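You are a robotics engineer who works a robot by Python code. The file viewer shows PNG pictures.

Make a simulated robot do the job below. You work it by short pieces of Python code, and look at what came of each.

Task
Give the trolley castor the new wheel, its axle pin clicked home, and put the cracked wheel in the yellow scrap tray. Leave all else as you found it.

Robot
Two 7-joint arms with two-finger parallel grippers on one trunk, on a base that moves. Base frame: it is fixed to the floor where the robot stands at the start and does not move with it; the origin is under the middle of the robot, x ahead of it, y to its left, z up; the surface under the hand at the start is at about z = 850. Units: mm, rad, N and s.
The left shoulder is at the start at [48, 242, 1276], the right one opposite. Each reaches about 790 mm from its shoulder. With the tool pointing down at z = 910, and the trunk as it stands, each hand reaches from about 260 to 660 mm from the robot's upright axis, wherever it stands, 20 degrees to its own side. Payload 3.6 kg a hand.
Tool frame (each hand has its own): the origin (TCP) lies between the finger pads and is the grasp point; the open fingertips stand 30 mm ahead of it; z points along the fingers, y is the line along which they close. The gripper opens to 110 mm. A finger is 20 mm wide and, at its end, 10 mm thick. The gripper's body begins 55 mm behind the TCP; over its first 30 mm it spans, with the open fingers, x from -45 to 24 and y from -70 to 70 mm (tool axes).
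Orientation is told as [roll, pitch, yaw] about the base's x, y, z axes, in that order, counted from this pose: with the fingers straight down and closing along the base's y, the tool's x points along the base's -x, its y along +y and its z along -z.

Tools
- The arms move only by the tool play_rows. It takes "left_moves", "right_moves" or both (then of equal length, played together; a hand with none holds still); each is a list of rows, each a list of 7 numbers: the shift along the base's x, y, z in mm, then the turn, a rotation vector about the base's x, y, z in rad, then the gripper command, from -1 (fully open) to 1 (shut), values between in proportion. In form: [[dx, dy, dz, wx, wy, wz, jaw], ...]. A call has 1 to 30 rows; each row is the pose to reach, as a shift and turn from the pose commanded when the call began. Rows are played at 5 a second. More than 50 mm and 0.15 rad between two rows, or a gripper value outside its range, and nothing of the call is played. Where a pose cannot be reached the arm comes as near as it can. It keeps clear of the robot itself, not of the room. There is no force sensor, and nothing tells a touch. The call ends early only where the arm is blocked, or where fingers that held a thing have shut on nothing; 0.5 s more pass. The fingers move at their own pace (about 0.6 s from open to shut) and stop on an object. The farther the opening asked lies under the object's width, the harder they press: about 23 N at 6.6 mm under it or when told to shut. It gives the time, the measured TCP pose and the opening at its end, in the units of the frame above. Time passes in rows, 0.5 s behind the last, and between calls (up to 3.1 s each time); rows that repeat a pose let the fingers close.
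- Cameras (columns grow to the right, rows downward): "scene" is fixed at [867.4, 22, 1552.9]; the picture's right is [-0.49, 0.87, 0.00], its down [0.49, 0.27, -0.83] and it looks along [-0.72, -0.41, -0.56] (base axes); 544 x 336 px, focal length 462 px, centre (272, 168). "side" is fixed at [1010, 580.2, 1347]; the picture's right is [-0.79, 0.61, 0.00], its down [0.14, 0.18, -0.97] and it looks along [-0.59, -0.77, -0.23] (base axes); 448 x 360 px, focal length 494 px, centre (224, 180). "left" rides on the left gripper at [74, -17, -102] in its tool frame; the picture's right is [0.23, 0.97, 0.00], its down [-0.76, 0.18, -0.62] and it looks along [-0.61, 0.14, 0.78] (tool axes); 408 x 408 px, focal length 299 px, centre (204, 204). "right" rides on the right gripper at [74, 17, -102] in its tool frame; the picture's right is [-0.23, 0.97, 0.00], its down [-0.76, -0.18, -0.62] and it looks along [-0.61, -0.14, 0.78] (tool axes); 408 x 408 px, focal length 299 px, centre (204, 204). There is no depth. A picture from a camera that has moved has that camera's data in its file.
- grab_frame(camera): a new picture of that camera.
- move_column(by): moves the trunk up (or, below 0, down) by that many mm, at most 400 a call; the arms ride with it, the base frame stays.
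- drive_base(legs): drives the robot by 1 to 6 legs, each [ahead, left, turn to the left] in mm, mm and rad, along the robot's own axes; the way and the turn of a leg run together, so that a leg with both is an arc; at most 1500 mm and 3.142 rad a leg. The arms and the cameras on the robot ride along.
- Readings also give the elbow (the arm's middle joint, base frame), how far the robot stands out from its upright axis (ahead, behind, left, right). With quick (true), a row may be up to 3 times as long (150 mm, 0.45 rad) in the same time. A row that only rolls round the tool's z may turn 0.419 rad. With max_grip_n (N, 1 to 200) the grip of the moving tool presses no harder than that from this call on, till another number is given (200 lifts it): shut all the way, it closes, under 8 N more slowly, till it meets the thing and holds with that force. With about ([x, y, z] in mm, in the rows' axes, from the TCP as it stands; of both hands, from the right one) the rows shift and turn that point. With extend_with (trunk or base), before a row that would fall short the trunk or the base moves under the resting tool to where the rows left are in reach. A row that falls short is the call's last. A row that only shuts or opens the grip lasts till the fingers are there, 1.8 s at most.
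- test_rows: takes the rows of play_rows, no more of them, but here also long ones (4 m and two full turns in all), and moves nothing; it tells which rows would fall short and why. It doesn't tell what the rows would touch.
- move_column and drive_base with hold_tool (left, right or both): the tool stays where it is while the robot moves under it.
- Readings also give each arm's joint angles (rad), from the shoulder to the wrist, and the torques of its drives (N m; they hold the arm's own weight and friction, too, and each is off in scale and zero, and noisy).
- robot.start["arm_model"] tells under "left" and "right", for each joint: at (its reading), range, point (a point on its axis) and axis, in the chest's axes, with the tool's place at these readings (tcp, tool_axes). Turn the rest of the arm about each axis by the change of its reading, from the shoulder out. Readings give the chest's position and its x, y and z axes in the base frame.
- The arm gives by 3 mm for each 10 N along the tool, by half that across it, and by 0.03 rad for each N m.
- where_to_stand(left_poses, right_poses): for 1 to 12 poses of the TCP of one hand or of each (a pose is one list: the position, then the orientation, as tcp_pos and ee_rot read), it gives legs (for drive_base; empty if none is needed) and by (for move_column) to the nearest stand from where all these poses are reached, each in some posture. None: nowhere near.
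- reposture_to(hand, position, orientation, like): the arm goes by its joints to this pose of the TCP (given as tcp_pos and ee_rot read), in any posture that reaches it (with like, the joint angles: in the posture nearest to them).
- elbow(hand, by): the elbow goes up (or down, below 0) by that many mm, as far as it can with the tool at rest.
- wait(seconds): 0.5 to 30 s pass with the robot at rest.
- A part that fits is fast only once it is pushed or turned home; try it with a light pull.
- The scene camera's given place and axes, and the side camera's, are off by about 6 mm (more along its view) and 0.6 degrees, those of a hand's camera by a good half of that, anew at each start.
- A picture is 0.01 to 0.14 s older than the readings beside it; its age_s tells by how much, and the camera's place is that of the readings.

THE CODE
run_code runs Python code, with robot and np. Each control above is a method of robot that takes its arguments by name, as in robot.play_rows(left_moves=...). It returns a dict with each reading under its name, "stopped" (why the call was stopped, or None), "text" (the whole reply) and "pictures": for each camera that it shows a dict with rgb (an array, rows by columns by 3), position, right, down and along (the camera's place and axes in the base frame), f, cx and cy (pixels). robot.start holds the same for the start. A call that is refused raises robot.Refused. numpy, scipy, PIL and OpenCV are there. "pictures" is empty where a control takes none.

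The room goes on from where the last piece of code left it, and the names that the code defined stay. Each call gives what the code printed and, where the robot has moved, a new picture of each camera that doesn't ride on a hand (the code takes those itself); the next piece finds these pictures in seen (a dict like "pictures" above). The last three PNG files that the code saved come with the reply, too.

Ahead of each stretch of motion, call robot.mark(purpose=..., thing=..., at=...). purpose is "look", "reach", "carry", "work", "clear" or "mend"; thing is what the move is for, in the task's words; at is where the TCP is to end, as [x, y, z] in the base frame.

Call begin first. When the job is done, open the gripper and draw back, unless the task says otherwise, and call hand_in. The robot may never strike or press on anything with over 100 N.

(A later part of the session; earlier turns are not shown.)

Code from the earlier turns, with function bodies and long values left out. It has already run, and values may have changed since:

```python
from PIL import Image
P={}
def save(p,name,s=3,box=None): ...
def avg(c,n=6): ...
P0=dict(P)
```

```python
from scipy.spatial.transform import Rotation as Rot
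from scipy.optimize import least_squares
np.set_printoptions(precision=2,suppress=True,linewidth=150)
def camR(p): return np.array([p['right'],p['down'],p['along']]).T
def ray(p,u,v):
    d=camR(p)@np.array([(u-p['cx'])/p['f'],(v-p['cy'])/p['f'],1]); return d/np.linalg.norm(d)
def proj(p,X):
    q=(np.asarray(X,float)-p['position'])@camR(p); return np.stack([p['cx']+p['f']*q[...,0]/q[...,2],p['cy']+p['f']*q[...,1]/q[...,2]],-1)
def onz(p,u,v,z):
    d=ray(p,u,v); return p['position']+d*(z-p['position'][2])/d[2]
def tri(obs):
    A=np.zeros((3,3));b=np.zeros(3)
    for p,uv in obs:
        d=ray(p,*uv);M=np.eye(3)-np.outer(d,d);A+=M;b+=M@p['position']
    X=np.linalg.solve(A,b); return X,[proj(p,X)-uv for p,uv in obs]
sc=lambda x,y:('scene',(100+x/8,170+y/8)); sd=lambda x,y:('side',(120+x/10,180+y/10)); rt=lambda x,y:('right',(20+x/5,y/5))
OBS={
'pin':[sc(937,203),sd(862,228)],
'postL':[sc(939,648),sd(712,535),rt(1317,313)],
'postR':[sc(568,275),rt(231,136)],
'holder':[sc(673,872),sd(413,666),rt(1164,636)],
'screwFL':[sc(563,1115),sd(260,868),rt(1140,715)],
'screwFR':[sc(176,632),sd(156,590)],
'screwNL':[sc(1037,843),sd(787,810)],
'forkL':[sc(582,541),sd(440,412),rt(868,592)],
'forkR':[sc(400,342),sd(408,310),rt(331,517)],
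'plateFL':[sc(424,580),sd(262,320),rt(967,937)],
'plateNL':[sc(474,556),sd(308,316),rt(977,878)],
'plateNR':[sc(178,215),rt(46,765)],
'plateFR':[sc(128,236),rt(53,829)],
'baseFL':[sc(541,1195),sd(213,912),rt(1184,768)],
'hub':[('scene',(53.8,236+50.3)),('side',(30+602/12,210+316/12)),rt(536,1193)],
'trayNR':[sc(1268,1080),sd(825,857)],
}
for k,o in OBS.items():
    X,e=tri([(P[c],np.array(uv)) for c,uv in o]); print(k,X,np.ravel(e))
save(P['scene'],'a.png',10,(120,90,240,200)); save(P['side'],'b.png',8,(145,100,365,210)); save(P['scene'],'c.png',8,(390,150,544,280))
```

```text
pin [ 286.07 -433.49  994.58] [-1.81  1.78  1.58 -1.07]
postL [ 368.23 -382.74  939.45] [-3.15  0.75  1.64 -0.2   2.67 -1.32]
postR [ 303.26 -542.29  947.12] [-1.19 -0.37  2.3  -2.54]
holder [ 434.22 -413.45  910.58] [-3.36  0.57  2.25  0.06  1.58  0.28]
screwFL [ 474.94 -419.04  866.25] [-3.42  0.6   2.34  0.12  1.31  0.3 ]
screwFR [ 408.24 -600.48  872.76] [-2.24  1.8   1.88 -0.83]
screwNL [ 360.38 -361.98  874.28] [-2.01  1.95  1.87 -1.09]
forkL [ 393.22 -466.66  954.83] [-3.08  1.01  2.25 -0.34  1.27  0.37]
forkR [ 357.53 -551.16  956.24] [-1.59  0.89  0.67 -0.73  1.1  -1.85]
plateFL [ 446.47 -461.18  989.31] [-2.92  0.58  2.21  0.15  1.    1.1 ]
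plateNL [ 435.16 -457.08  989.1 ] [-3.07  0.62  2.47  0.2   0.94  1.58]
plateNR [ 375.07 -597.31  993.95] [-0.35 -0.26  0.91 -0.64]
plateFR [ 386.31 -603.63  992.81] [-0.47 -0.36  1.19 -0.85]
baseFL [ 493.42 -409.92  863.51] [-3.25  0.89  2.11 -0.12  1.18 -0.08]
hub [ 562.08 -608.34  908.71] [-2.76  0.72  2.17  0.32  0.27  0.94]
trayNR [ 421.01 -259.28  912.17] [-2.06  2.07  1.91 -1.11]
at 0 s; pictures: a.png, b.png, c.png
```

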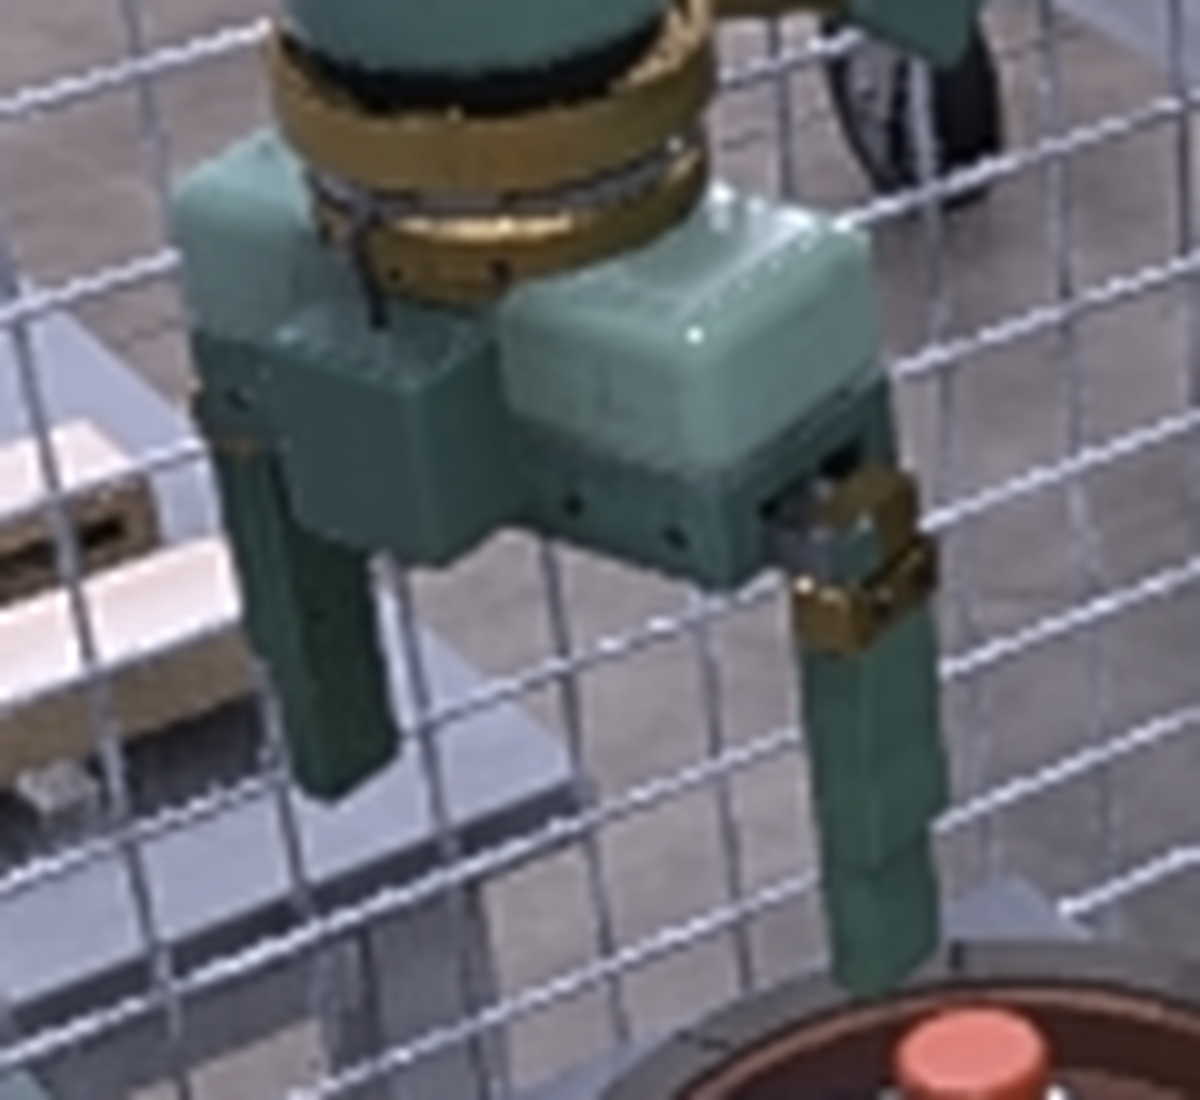

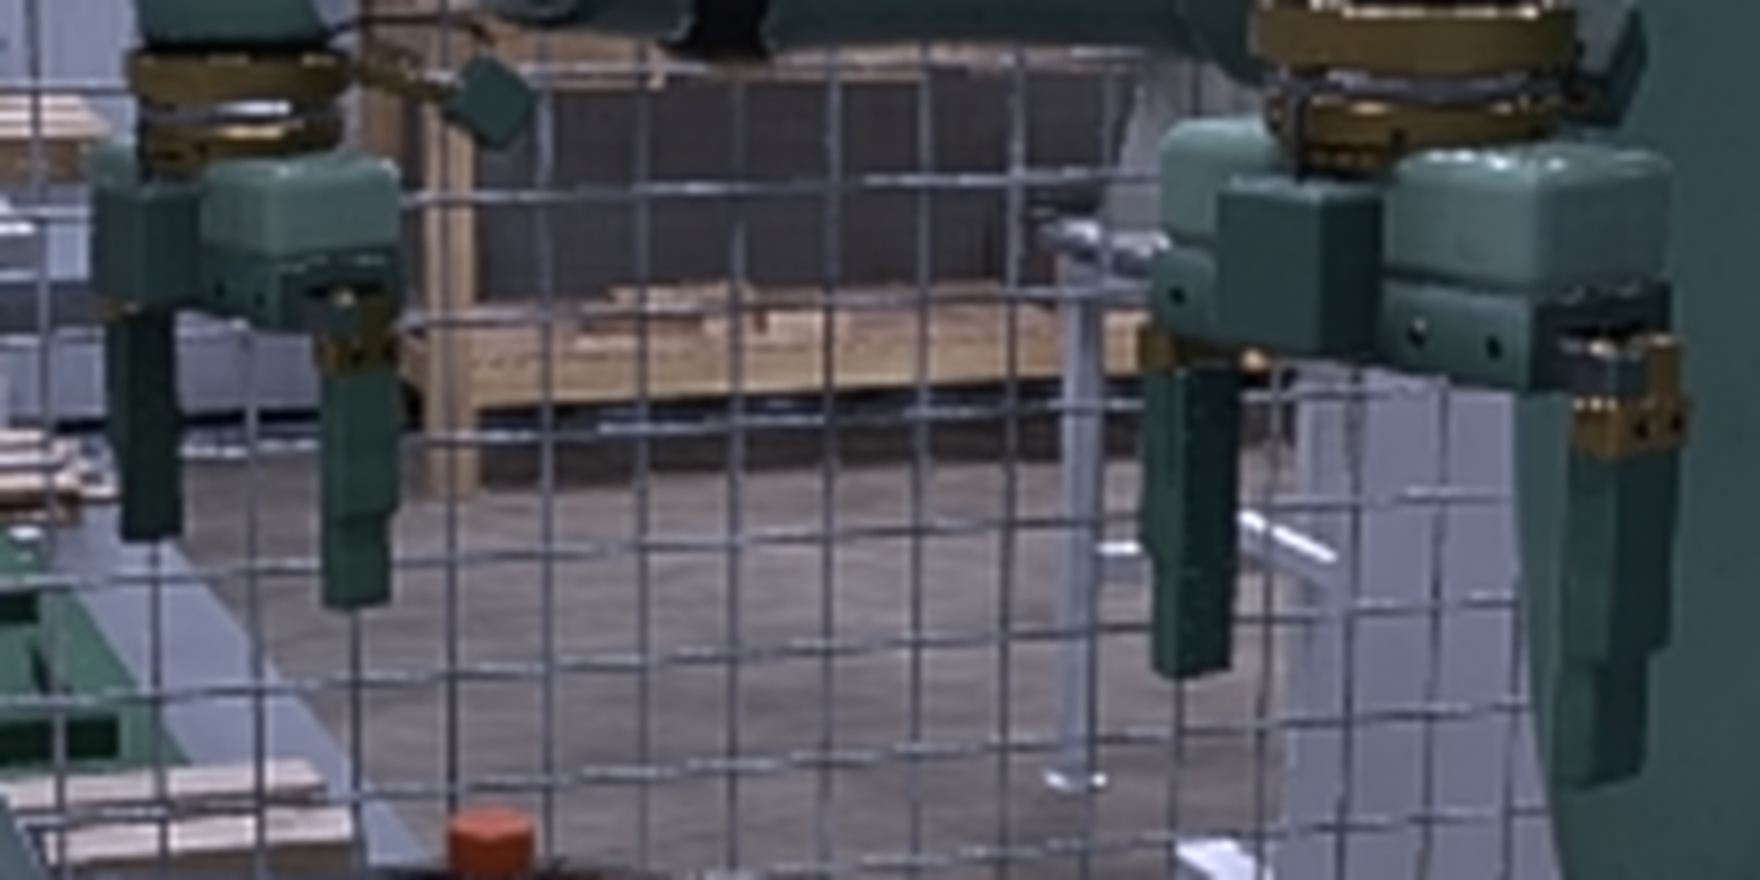

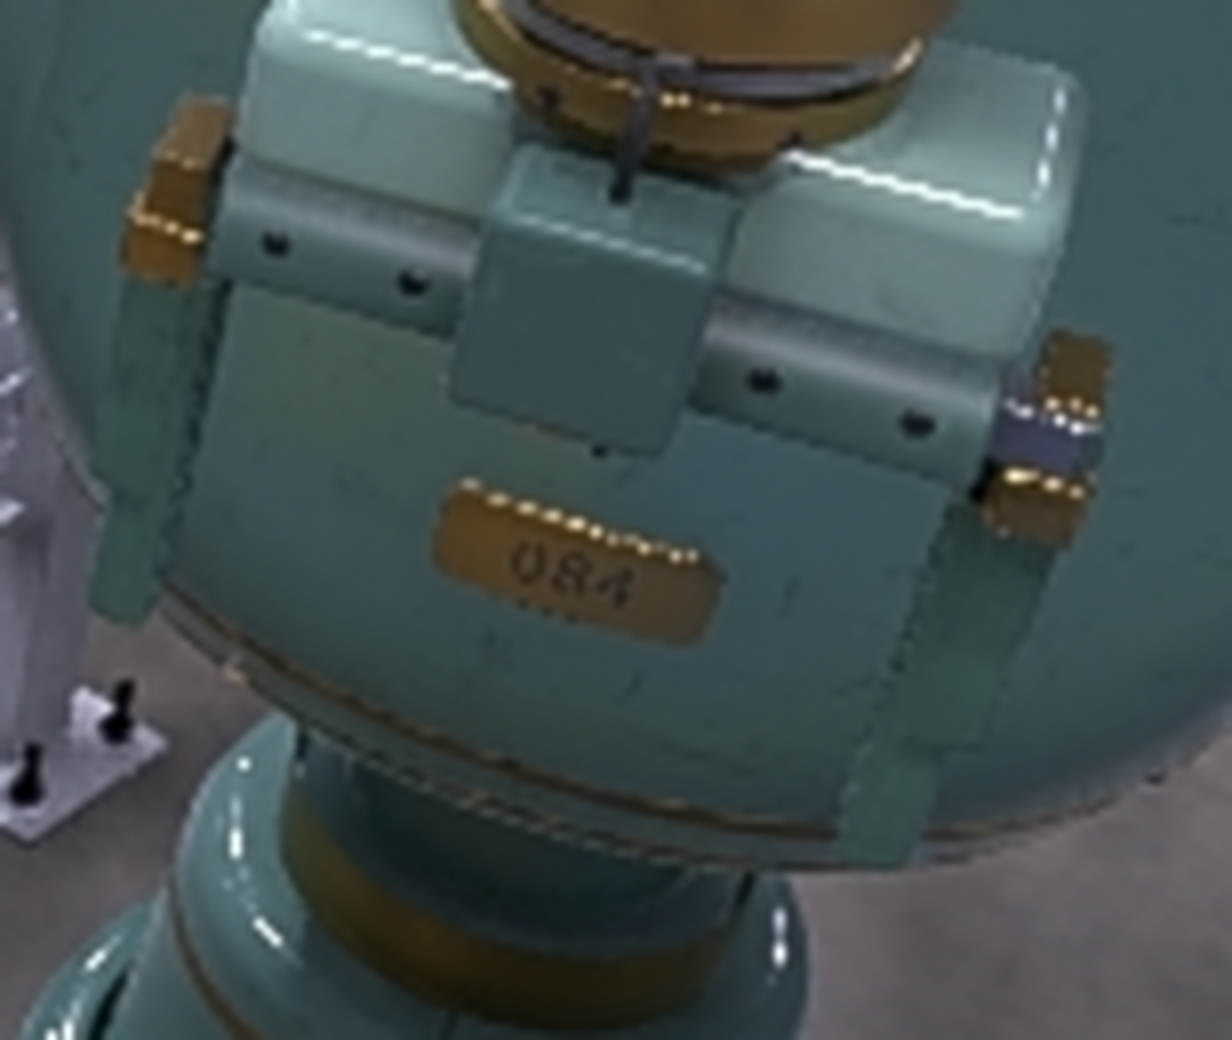

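```python
R0=np.diag([-1.,1,-1])
def toolR(rpy): return Rot.from_euler('xyz',rpy).as_matrix()@R0
VIEWS={c:(c,P0[c]) for c in P0}
S=robot.start
tr=np.array(S['right_tcp_pos']);tl=np.array(S['left_tcp_pos'])
KNOWN=[('scene',tr+[10,-55,-30],(153.5,170.0),.7),('scene',tr+[10,65,-30],(207.8,189.5),.7),
('scene',tl+[10,-60,-30],(390+115/8,150+620/8),.7),('scene',tl+[10,60,-30],(390+872/8,150+860/8),.7),
('side',tr+[0,-60,-30],(145+151/8,100+537/8),.7),('side',tr+[0,60,-30],(145+357/8,100+603/8),.7),
('side',tl+[0,-60,-30],(145+1192/8,100+668/8),.7),('side',tl+[0,60,-30],(145+1597/8,100+775/8),.7)]
for v,X,uv,s in KNOWN: print(v,proj(P0[v],X)-uv)
for y in (-55,55):
  for x in (-10,10): print(x,y,(proj(P0['right'],tr+[x,y,-30])-[20,0])*5)
CAMS=['scene','side','right','left']
def corr(p,c6):
    R=camR(p); q=dict(p); R2=R@Rot.from_rotvec(c6[3:]).as_matrix()
    q['position']=p['position']+R@c6[:3]; q['right'],q['down'],q['along']=R2.T; return q
SAMEZ=[['postL','postR'],['screwFL','screwFR','screwNL'],['forkL','forkR'],['plateFL','plateNL','plateNR','plateFR']]
def bundle(verbose=True):
    global CC,PT
    keys=[k for k in OBS if len(OBS[k])>1]
    X0=[tri([(VIEWS[v][1],np.array(uv)) for v,uv in OBS[k]])[0] for k in keys]
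    def res(x):
        C={c:x[6*i:6*i+6]*[1,1,1,.001,.001,.001] for i,c in enumerate(CAMS)}
        V={v:corr(p,C[c]) for v,(c,p) in VIEWS.items()}
        X=dict(zip(keys,x[24:].reshape(-1,3))); r=[]
        for k in keys:
            for v,uv in OBS[k]: r+=list((proj(V[v],X[k])-uv)/0.5)
        for v,Xk,uv,s in KNOWN: r+=list((proj(V[v],Xk)-uv)/s)
        for c in CAMS:
            s=1 if c in('scene','side') else .55
            r+=list(C[c]/(np.array([4,4,7,.007,.007,.007])*s))
        for g in SAMEZ:
            for k in g[1:]: r.append((X[k][2]-X[g[0]][2])/.3)
        return np.array(r)
    o=least_squares(res,np.r_[np.zeros(24),np.ravel(X0)])
    CC={c:o.x[6*i:6*i+6]*[1,1,1,.001,.001,.001] for i,c in enumerate(CAMS)}
    PT=dict(zip(keys,o.x[24:].reshape(-1,3)))
    if verbose:
        print('cost',o.cost,len(o.fun)); print(o.x[:24].reshape(4,6))
        for k in keys: print(k,PT[k],np.ravel([proj(V_(v),PT[k])-uv for v,uv in OBS[k]]).round(1))
def V_(v): c,p=VIEWS[v]; return corr(p,CC[c])
bundle()
```

```text
scene [-4.05  5.34]
scene [-4.6   5.45]
scene [-6.4   5.76]
scene [-9.64  6.42]
side [0.69 2.75]
side [0.56 2.77]
side [0.61 3.16]
side [0.31 3.28]
-10 -55 [358.78 824.79]
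10 -55 [441.82 978.93]
-10 55 [1475.53  588.62]
10 55 [1475.61  778.32]
cost 16.08253457939162 129
[[-2.35  3.95  7.34 -7.41 -7.59  4.3 ]
 [ 2.14  2.9   1.92 -3.35 -1.06 -0.47]
 [ 0.27 -0.03  2.54 -0.72 -0.09  4.36]
 [-0.   -0.    0.    0.    0.   -0.  ]]
pin [ 283.84 -442.49  981.76] [ 0. -0. -0.  0.]
postL [ 372.34 -383.68  932.43] [ 0.2 -0.1 -0.3 -0.   0.  -0. ]
postR [ 306.48 -549.61  932.44] [ 0.2  0.2 -0.1  0. ]
holder [ 438.21 -414.58  903.51] [-0.  -0.1  0.2  0.2 -0.   0.1]
screwFL [ 479.05 -420.27  859.59] [-0.1 -0.1  0.2  0.1  0.   0.1]
screwFR [ 407.54 -610.93  859.59] [-0.1  0.1  0.2 -0.1]
screwNL [ 358.01 -371.64  859.62] [-0.1 -0.1  0.1  0.3]
forkL [ 396.72 -468.26  947.42] [ 0.   0.1  0.4 -0.2 -0.   0.1]
forkR [ 361.65 -555.34  947.46] [ 0.3  0.2 -1.7 -0.4  0.1 -0.4]
plateFL [ 450.56 -462.58  982.12] [-0.1  0.   0.1  0.3 -0.  -0. ]
plateNL [ 438.78 -458.26  982.06] [ 0.1 -0.2  0.6  0.3 -0.1  0.3]
plateNR [ 380.31 -605.44  982.14] [-0.1  0.   0.  -0.1]
plateFR [ 391.69 -611.45  982.1 ] [-0.3 -0.4  0.1 -0.1]
baseFL [ 497.76 -411.08  857.35] [ 0.1  0.2 -0.1 -0.3 -0.  -0.1]
hub [ 566.   -611.13  901.79] [-0.  -0.   0.   0.1  0.   0. ]
trayNR [ 419.88 -266.79  899.74] [ 0.  -0.  -0.1  0. ]
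at 0 s; pictures: none, as the robot has not moved
```

```python
from PIL import ImageDraw
def circ(c,r,z,n=120):
    a=np.linspace(0,2*np.pi,n+1); return np.c_[c[0]+r*np.cos(a),c[1]+r*np.sin(a),np.full(n+1,z)]
def overlay(p,name,s,box,curves):
    im=Image.fromarray(p['rgb']).crop(box); im=im.resize((im.width*s,im.height*s),Image.LANCZOS); d=ImageDraw.Draw(im)
    cols=['red','yellow','lime','cyan','magenta','orange','white']
    for i,C in enumerate(curves):
        q=(proj(p,np.atleast_2d(C))-box[:2])*s
        for x,y in q: d.ellipse([x-1.2,y-1.2,x+1.2,y+1.2],fill=cols[i%7])
    im.save(name)
def fitcirc(obs,x0,fix={}):
    def res(x):
        r=[]
        for p,pts in obs:
            C=proj(p,circ(x[:2],x[2],x[3],720))
            for uv in pts:
                d=np.linalg.norm(C[:-1]-uv,axis=1);i=d.argmin();t=C[i+1]-C[i];t/=np.linalg.norm(t);e=uv-C[i]; r.append(t[0]*e[1]-t[1]*e[0])
        for i,v in fix.items(): r.append((x[i]-v)*10)
        return r
    o=least_squares(res,x0,diff_step=1e-5); return o.x,np.sqrt(np.mean(o.fun**2))
A=lambda L:np.array(L)/10+[0,236]; B=lambda L:np.array(L)/12+[30,210]; C_=lambda L:np.array(L)/5+[20,0]
sv,dv,rv=V_('scene'),V_('side'),V_('right')
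print('rim outer',fitcirc([(sv,A([(700,207),(1002,430),(68,690),(350,313),(900,256),(150,488)])),(dv,B([(216,380),(978,305),(700,214)])),(rv,C_([(817,1190),(780,1275)]))],[566,-611,80,898]))
print('tyre inner',fitcirc([(sv,A([(370,884),(700,782),(900,635),(150,818),(690,196),(340,303)])),(dv,B([(500,465),(800,422)])),(rv,C_([(500,965),(650,1000),(760,1080)]))],[566,-611,80,898]))
print('tyre top outer',fitcirc([(sv,A([(1082,400),(330,952),(750,835),(1000,620),(720,143),(300,262),(50,875)])),(dv,B([(500,492),(900,425),(200,442)])),(rv,C_([(500,920),(700,970),(830,1090),(865,1200)]))],[566,-611,97,898]))
print('web edge',fitcirc([(sv,A([(720,298),(400,375),(200,570),(152,710),(900,345)])),(dv,B([(400,335),(800,300),(280,410),(900,335)])),(rv,C_([(580,1304),(420,1265),(720,1270)]))],[566,-611,75,880]))
print('rim inner top',fitcirc([(sv,A([(700,228),(968,430),(103,680),(360,333),(890,277)])),(dv,B([(246,380),(948,310)])),(rv,C_([(793,1190),(760,1270),(400,1300)]))],[566,-611,75,898]))
print('hub top',fitcirc([(sv,A([(410,550),(480,602),(600,562),(672,455),(600,408),(480,448)])),(dv,B([(492,330),(710,303),(600,350),(600,282)])),(rv,C_([(458,1185),(530,1138),(616,1200),(545,1248)]))],[566,-611,20,900]))
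# tray corners (side picture x3)
for uv in [(612,797),(260,853),(752,957),(313,1050)]: print('tray',onz(dv,uv[0]/3,uv[1]/3,899.7))
print('trayL',onz(V_('left'),326/2,321/2,899.7))
for uv in [(660,535),(960,770),(1260,1005),(330,682),(0,830)]: print('table',onz(sv,uv[0]/3,uv[1]/3,850))
c=PT['hub']
overlay(dv,'a.png',12,(30,210,140,280),[circ(c,100,876),circ(c,97,900),circ(c,97,852)])
c=[283.5,-443.5]
overlay(dv,'b.png',10,(120,180,260,290),[circ(c,100,916),circ(c,96,940),circ(c,96,892),circ(c,14,981.7,30),circ(c,14,964,30)])
overlay(sv,'c.png',8,(100,170,280,330),[circ(c,100,916),circ(c,96,940),circ(c,96,892),circ(c,14,981.7,30),circ(c,75,938)])
```

```text
rim outer (array([ 565.81, -610.49,   78.93,  896.19]), np.float64(0.37515829676524654))
tyre inner (array([ 565.71, -611.84,   78.62,  898.58]), np.float64(0.3647458674943612))
tyre top outer (array([ 565.93, -611.14,   93.82,  899.33]), np.float64(0.3300349596189986))
web edge (array([ 566.2 , -610.05,   69.64,  883.2 ]), np.float64(0.36524972864862204))
rim inner top (array([ 565.6 , -611.62,   73.39,  895.64]), np.float64(0.287352116199306))
hub top (array([ 566.  , -610.37,   22.25,  902.34]), np.float64(0.2647594896773379))
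tray [ 416.75 -265.23  899.7 ]
tray [ 662.63 -333.28  899.7 ]
tray [486.76 -22.29 899.7 ]
tray [733.63 -89.08 899.7 ]
trayL [485.71 -27.23 899.7 ]
table [  84.88 -585.52  850.  ]
table [ 216.   -240.85  850.  ]
table [304.03  -9.47 850.  ]
table [ 362.82 -694.09  850.  ]
table [ 577.79 -777.05  850.  ]
at 0 s; pictures: a.png, b.png, c.png
```

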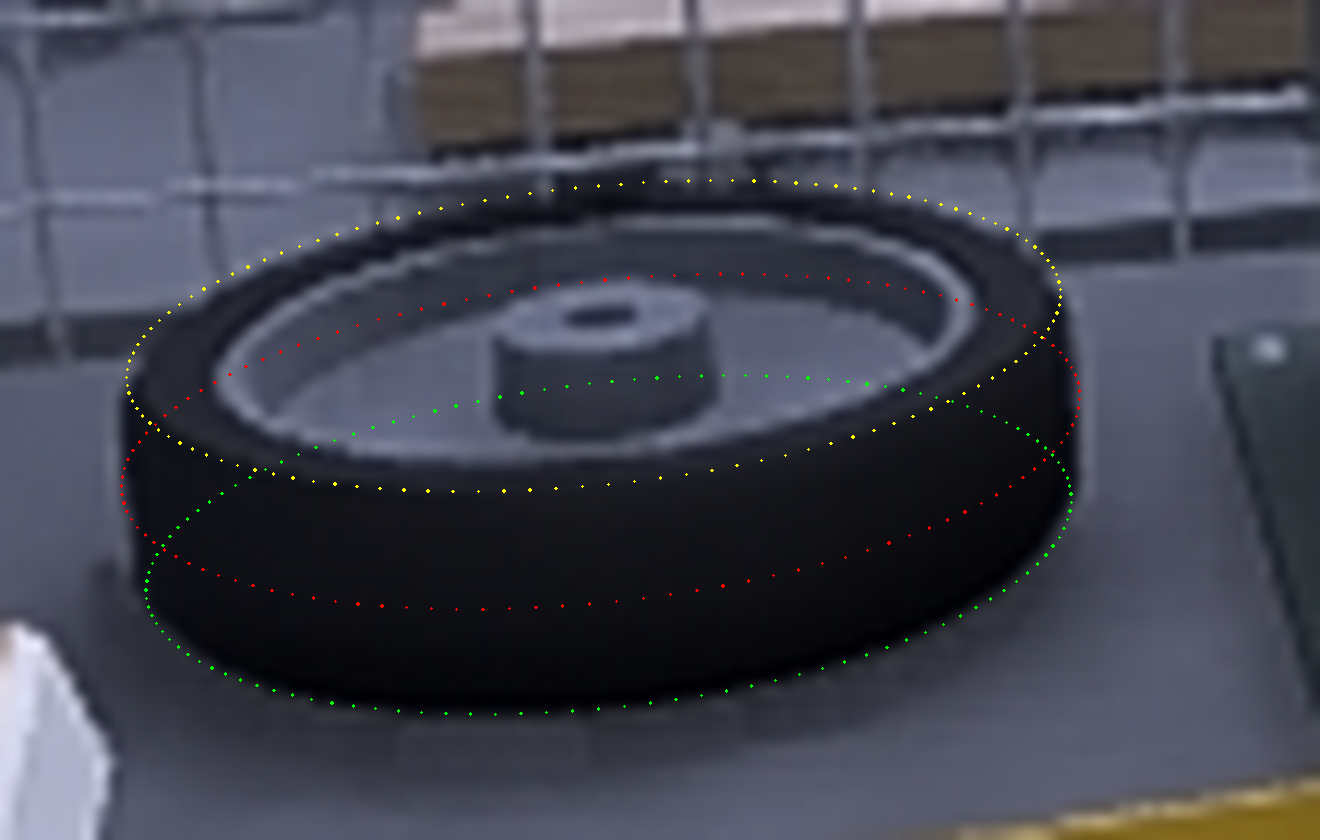

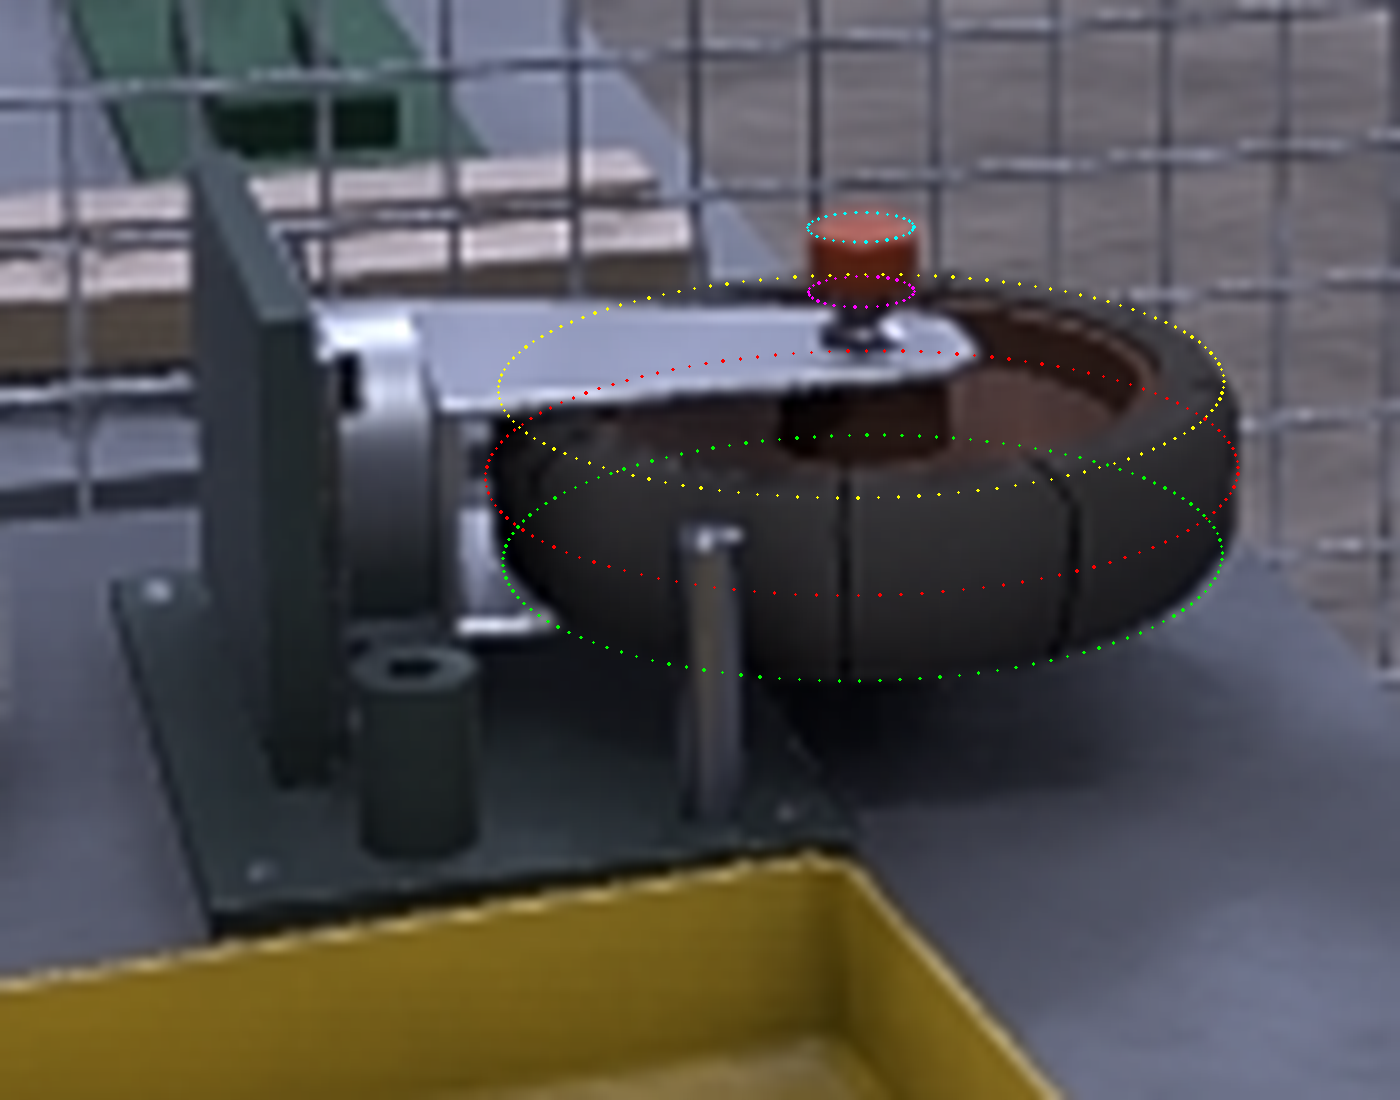

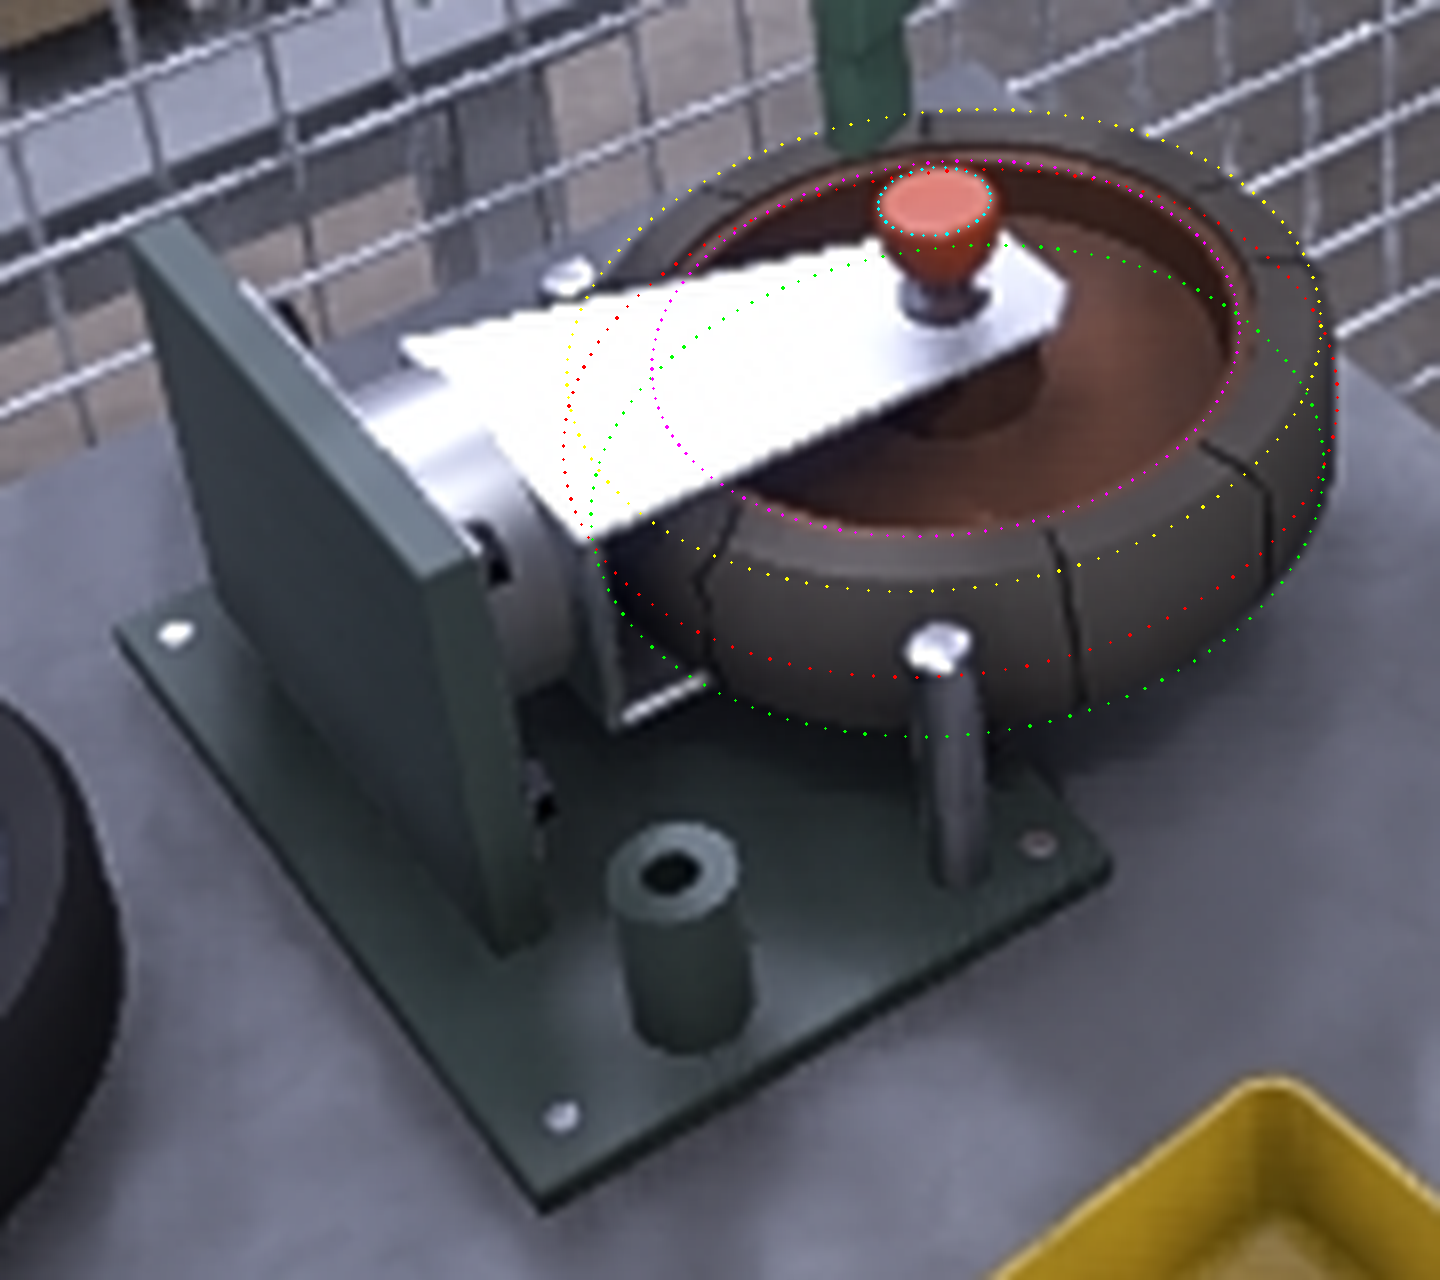

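```python
ang=np.radians(-21.6); U=np.array([np.cos(ang),np.sin(ang),0]); Vv=np.array([-np.sin(ang),np.cos(ang),0]); Z=np.array([0,0,1.])
uvz=lambda X:np.array([X@U,X@Vv,X[2]])
for uv in [(1103,713),(1178,766),(1232,730)]: X=onz(sv,uv[0]/3,uv[1]/3,5); print('foot',X,uvz(X))
for z in (50,100,150):
  for uv in [(965,768),(1172,642)]: X=onz(sv,uv[0]/3,uv[1]/3,z); print('rail',X,uvz(X))
AX=np.array([283.5,-443.5,0])
yw=ang+np.pi/2
def pose(p,yaw,r=0,pt=0): return [float(x) for x in [*p,r,pt,yaw]]
NW=np.array([566,-611,0.]); TR=np.array([575,-177,0.])
d135=np.array([-.707,.707,0])
RP=[pose(AX-86*U+955*Z,yw),pose(AX-226*U+955*Z,yw),pose(AX-226*U+1040*Z,yw),pose(TR-80*U+920*Z,yw),pose(NW+86*d135+915*Z,np.radians(45)),pose(NW+86*d135+1070*Z,np.radians(45))]
print(robot.where_to_stand(right_poses=RP+[pose(AX+990*Z,ang),pose([438,-414,965],ang)])['text'])
print(robot.where_to_stand(right_poses=RP,left_poses=[pose(AX+990*Z,-1),pose(AX+1090*Z,-1)])['text'])
print(robot.where_to_stand(right_poses=RP,left_poses=[pose(AX+980*Z,-1.1,0,-.6),pose(AX+1080*Z,-1.1,0,-.6)])['text'])
for p in RP: print(np.round(p,1),robot.where_to_stand(right_poses=[p])['text'])
```

```text
foot [-801.17 -407.09    5.  ] [-595.05 -673.43    5.  ]
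foot [-743.8  -265.26    5.  ] [-593.92 -520.45    5.  ]
foot [-863.04 -214.69    5.  ] [-723.4  -517.32    5.  ]
rail [-538.07 -533.82   50.  ] [-303.77 -694.41   50.  ]
rail [-972.72 -353.43   50.  ] [-774.3  -686.69   50.  ]
rail [-491.16 -515.37  100.  ] [-266.95 -659.98  100.  ]
rail [-911.27 -341.01  100.  ] [-721.74 -652.52  100.  ]
rail [-444.24 -496.92  150.  ] [-230.12 -625.56  150.  ]
rail [-849.82 -328.59  150.  ] [-669.18 -618.36  150.  ]
legs: [[150.0, 75.0, 0.0]]
by: -100.0
legs: None
by: None
legs: None
by: None
[ 203.5 -411.8  955.     0.     0.     1.2] legs: []
by: 0.0
[  73.4 -360.3  955.     0.     0.     1.2] legs: []
by: 100.0
[  73.4 -360.3 1040.     0.     0.     1.2] legs: []
by: 200.0
[ 500.6 -147.6  920.     0.     0.     1.2] legs: []
by: -100.0
[ 505.2 -550.2  915.     0.     0.     0.8] legs: [[75.0, -75.0, 0.0]]
by: 0.0
[ 505.2 -550.2 1070.     0.     0.     0.8] legs: [[75.0, -75.0, 0.0]]
by: 0.0
at 0 s; pictures: scene, side
```

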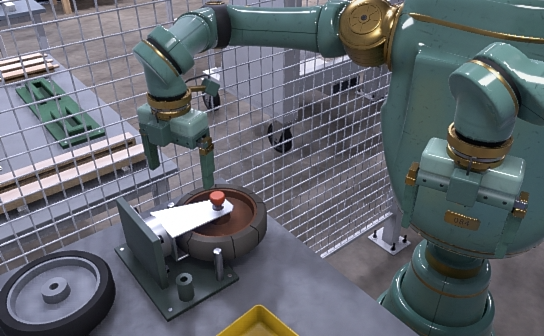

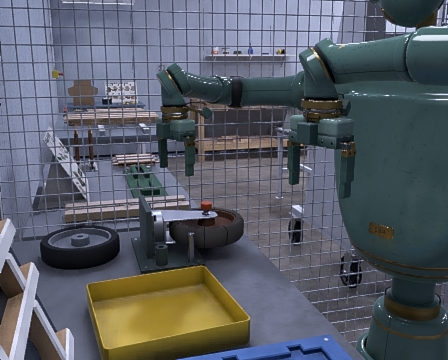

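```python
import cv2
def rect(p,v,us,zs):
    uu,zz=np.meshgrid(us,zs); X=uu[...,None]*U+v*Vv+zz[...,None]*Z; q=proj(p,X).astype(np.float32)-.5
    return cv2.remap(p['rgb'],q[...,0],q[...,1],cv2.INTER_CUBIC)
us=np.arange(-200,900,1.);zs=np.arange(1400,500,-1.)
def hp(im):
    g=im.mean(2).astype(np.float32); m=cv2.erode((g>0).astype(np.uint8),np.ones((25,25)));return np.clip(g-cv2.GaussianBlur(g,(0,0),5),-15,15)*m
sco=[(v,float((hp(rect(sv,v,us,zs))*hp(rect(dv,v,us,zs))).mean())) for v in range(-900,-500,4)]
print(sorted(sco,key=lambda t:-t[1])[:8])
v=max(sco,key=lambda t:t[1])[0]
Image.fromarray(np.hstack([rect(sv,v,us,zs),rect(dv,v,us,zs)])).resize((1650,675)).save('a.png')
AM=robot.start['arm_model']
def fk(hand,q,cp,ca):
    m=AM[hand];R=np.eye(3);t=np.zeros(3);pts=[]
    for i in range(7):
        a=np.array(m['axis'][i]);a/=np.linalg.norm(a);pt=np.array(m['point'][i]);pts.append(R@pt+t)
        Ri=Rot.from_rotvec(a*(q[i]-m['at'][i])).as_matrix();t=R@(pt-Ri@pt)+t;R=R@Ri
    C=np.array(ca).T
    return cp+C@(R@np.array(m['tcp'])+t), C@R@np.array(m['tool_axes']).T, [cp+C@x for x in pts]
print(fk('right',S['right_joint angles'],np.array(S['chest position']),S['chest axes']))
```

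```text
[(-580, 5.013469219207764), (-576, 3.6227667331695557), (-584, 2.80527925491333), (-704, 1.4069048166275024), (-700, 1.3872569799423218), (-708, 1.3815391063690186), (-712, 1.327937126159668), (-548, 1.299259901046753)]
(array([ 366.25, -452.92, 1106.18]), array([[-1., -0., -0.],
       [-0.,  1., -0.],
       [ 0., -0., -1.]]), [array([  47.86, -173.8 , 1275.33]), array([  47.86, -241.8 , 1275.31]), array([  53.82, -335.01, 1268.95]), array([  96.83, -550.83, 1257.57]), array([ 191.8 , -537.32, 1269.64]), array([ 366.46, -452.8 , 1296.17]), array([ 366.36, -452.78, 1241.21])])
at 0 s; pictures: a.png
```

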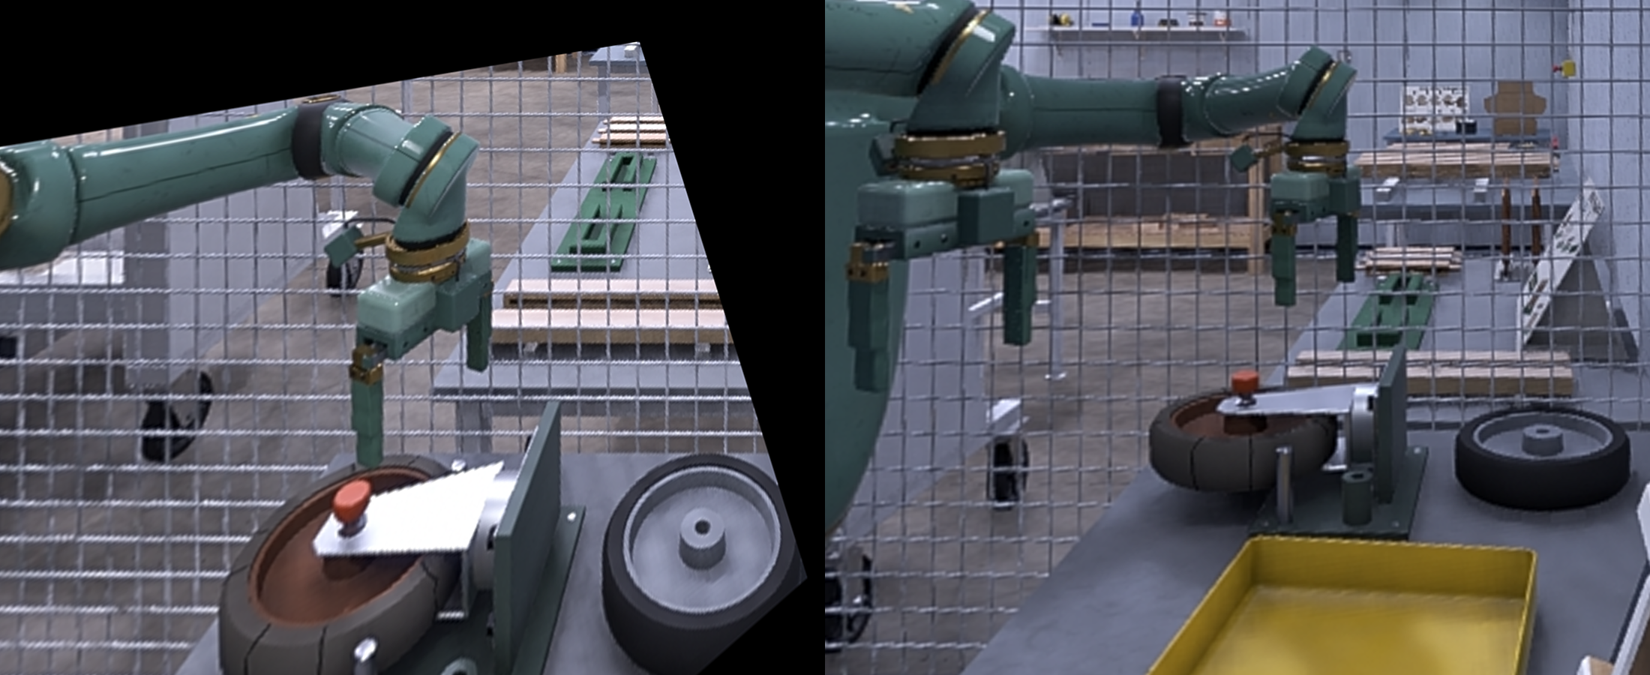

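```python
def row(p,yaw,j=-1,p0=tr): return [float(x) for x in [*(np.array(p)-p0),0,0,yaw,j]]
HO=np.array([438.2,-414.6,0])
def T(rows,hand='right'):
    r=robot.test_rows(**{hand+'_moves':rows}); print(r['text']); print('--'); return r
r=T([row(AX+1060*Z,0),row(AX+990*Z,0),row(AX+1090*Z,0),row(HO+1090*Z,0),row(HO+980*Z,0)]); print(r.keys())
T([row(AX+1060*Z,yw),row(AX+990*Z,yw),row(AX+1090*Z,yw),row(HO+1090*Z,yw),row(HO+980*Z,yw)])
T([row(AX-86*U+1030*Z,yw),row(AX-86*U+955*Z,yw),row(AX-120*U+955*Z,yw),row(AX-156*U+955*Z,yw),row(AX-190*U+955*Z,yw),row(AX-226*U+955*Z,yw),row(AX-226*U+1000*Z,yw)])
for a in (135,110):
  d=np.array([np.cos(np.radians(a)),np.sin(np.radians(a)),0]);y=np.radians(a-90)
  T([row(NW+86*d+1070*Z,y),row(NW+86*d+1000*Z,y),row(NW+86*d+950*Z,y),row(NW+86*d+915*Z,y)])
T([row(TR-80*U+1020*Z,yw),row(TR-80*U+920*Z,yw)])
```

```text
every row is in reach
--
dict_keys(['stopped', 'text', 'every row is in reach', 'pictures'])
every row is in reach
--
right hand would fall short: row 1, 4, 5, 6, 7 (row 1: joint 4 at its end (1 is at the shoulder); short by 7.0 mm and 0.035 rad; the last pose is in reach with the trunk moved by 150.0 mm; with extend_with the robot looks for a place from which the rows are in reach)
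--
every row is in reach
--
every row is in reach
--
every row is in reach
--
at 0 s; pictures: scene, side
```

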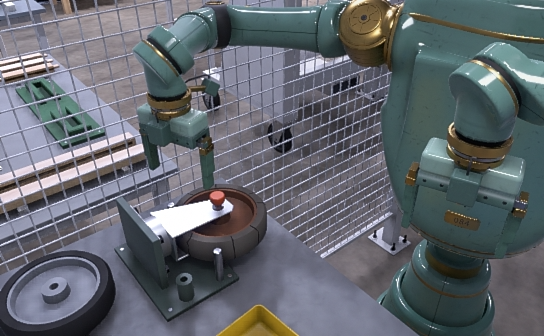

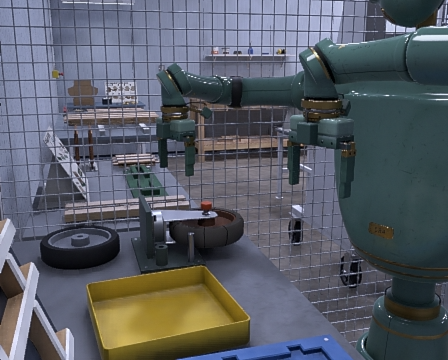

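```python
q=np.array(S['right_joint angles']);cp=np.array(S['chest position'])
for j4 in (0.035,.2,.3,.4,.6,.8,2.3,2.4,2.513):
    q[3]=j4;_,_,pts=fk('right',q,cp,S['chest axes']);print(j4,np.linalg.norm(pts[5]-pts[1]))
W=lambda u,v,z:u*U+v*Vv+z*Z
print(uvz(AX),uvz(NW),uvz(TR),uvz(HO))
sh=55*Vv
def rw(p,yt): return row(p-sh,ang+np.radians(yt))
G=AX-86*Vv
seq=[rw(AX+1050*Z,0),rw(AX+984*Z,0),rw(AX+1080*Z,0),rw(HO+1080*Z,0),rw(HO+965*Z,0),rw(HO+1050*Z,0),rw(G+1040*Z,0),rw(G+955*Z,0),rw(G-145*U+955*Z,0),rw(G-145*U+1040*Z,0),rw(W(420,-280,1075),0),rw(TR-80*Vv+1030*Z,0),rw(TR-80*Vv+918*Z,0),rw(TR-80*Vv+1040*Z,0),
 rw(NW-86*U+1040*Z,-90),rw(NW-86*U+915*Z,-90),rw(NW-86*U+1075*Z,-90),rw(W(420,-380,1075),-40),rw(G-145*U+1040*Z,0),rw(G-145*U+955*Z,0),rw(G+955*Z,0)]
T(seq)
```

```text
0.035 600.97542317273
0.2 602.873794370331
0.3 602.031260699088
0.4 599.6863478495385
0.6 590.5166705727709
0.8 575.4567845387513
2.3 299.1198100866862
2.4 272.678906198058
2.513 242.01557344684605
[ 426.85 -307.99    0.  ] [ 751.18 -359.73    0.  ] [599.78  47.1    0.  ] [ 560.05 -224.17    0.  ]
every row is in reach
--
at 0 s; pictures: scene, side
```

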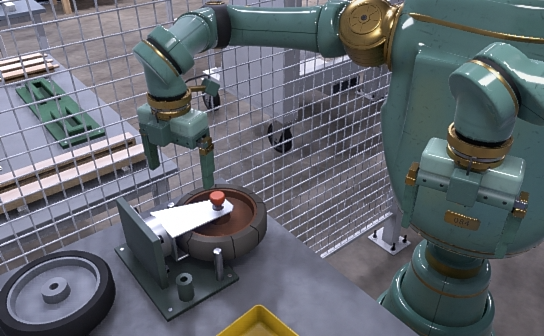

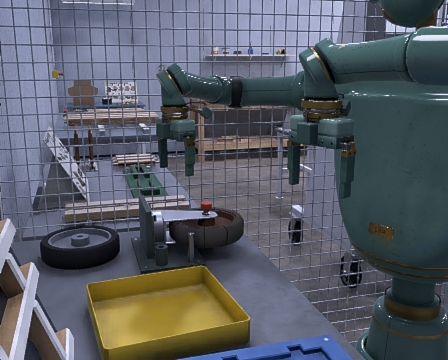

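```python
from scipy.spatial.transform import Slerp
def jaw(w): return float(np.clip(1-2*w/110,-1,1))
def RY(yt): return Rot.from_euler('z',ang+np.radians(yt))
LAST=None
def show(r):
    global LAST; LAST=r
    print('t',r['time'],'stopped',r['stopped'],'tcp',r['right_tcp_pos'],'uvz',uvz(np.array(r['right_tcp_pos'])),'rot',r['right_ee_rot'],'w',r['right_gripper_width'])
    print('  q',r['right_joint angles'],'tau',r['right_joint torques'],'elbow uvz',uvz(np.array(r['right_elbow'])),'base',r['robot x, y, heading'],'chest',r['chest position'])
    return r
def sync(r):
    global CP,CR
    CP=np.array(r['right_tcp_pos']);CR=Rot.from_euler('xyz',r['right_ee_rot'])
def plan(wps,step=35,rstep=.12,blend=0):
    # wps: (pos, Rot or None, jaw or None); flowing path through the waypoints
    ps=[CP];rs=[CR];js=[CJ]
    for w in wps:
        ps.append(np.array(w[0],float));rs.append(w[1] if len(w)>1 and w[1] is not None else rs[-1]);js.append(w[2] if len(w)>2 and w[2] is not None else js[-1])
    K=np.array([np.r_[p-CP,(r*CR.inv()).as_rotvec(),j] for p,r,j in zip(ps,rs,js)])
    steps=step if np.ndim(step) else [step]*len(wps)
    d=[max(np.linalg.norm(K[i+1,:3]-K[i,:3])/steps[i],np.linalg.norm(K[i+1,3:6]-K[i,3:6])/rstep,1e-3) for i in range(len(wps))]
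    if not blend: d=[np.ceil(x-1e-6) for x in d]
    t=np.r_[0,np.cumsum(d)];n=int(np.ceil(t[-1]-1e-6));f=lambda s:np.array([np.interp(s,t,K[:,k]) for k in range(7)])
    rows=[]
    for s in np.linspace(0,t[-1],n+1)[1:]:
        b=min(blend,s,t[-1]-s); rows.append(np.mean([f(s+e) for e in np.linspace(-b,b,9)],0))
    for r in rows: r[6]=np.clip(r[6],-1,1)
    return [[float(x) for x in r] for r in rows],ps[-1],rs[-1],js[-1]
def go(wps,step=35,rstep=.12,blend=0,**kw):
    global CP,CR,CJ
    rows,p,R,j=plan(wps,step,rstep,blend)
    t=robot.test_rows(right_moves=rows)
    if 'every row is in reach' not in t['text']: raise RuntimeError(t['text'])
    r=robot.play_rows(right_moves=rows,**kw); CP,CR,CJ=p,R,j; show(r)
    print('  cmd',CP,'err',np.array(r['right_tcp_pos'])-CP)
    if r['stopped']: print(r['text']); raise RuntimeError('stopped')
    return r
def snap(name,c='right'):
    p=avg(c,4); VIEWS[name]=(c,p); TC[name]=(np.array(LAST['right_tcp_pos']),np.array(LAST['right_ee_rot']),LAST['right_gripper_width']); return p
TC={}
def mark(purpose,thing,at): robot.mark(purpose=purpose,thing=thing,at=[float(x) for x in at])
mark('reach','axle pin',AX+984*Z)
r=show(robot.drive_base(legs=[[25,49,0]])); sync(r); CJ=-1
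go([(AX+1040*Z,RY(0),jaw(56))])
p=snap('r1'); save(p,'a.png',4)
```

```text
t 1.6 stopped None tcp [392.4, -402.9, 1106.7] uvz [ 513.16 -230.15 1106.7 ] rot [0.0, 0.001, 0.003] w 109.9
  q [0.84, 1.477, -0.642, 1.96, 2.278, -2.115, 1.175] tau [9.46, 7.88, 6.28, 0.79, -0.01, 0.06, -0.03] elbow uvz [ 298.28 -417.62 1257.5 ] base [28.3, 51.9, 0.0] chest [54.6, 49.3, 1277.5]
t 2.9 stopped None tcp [283.3, -443.3, 1039.3] uvz [ 426.6  -307.88 1039.3 ] rot [-0.003, -0.005, -0.382] w 56.1
  q [0.703, 1.963, -1.042, 2.18, 1.979, -1.274, 1.035] tau [3.27, 8.85, 5.03, 0.15, 0.02, -0.12, 0.0] elbow uvz [ 209.85 -445.   1364.5 ] base [28.3, 51.9, 0.0] chest [54.7, 49.6, 1277.5]
  cmd [ 283.5 -443.5 1040. ] err [-0.2  0.2 -0.7]
at 3 s; pictures: scene, side, a.png
```

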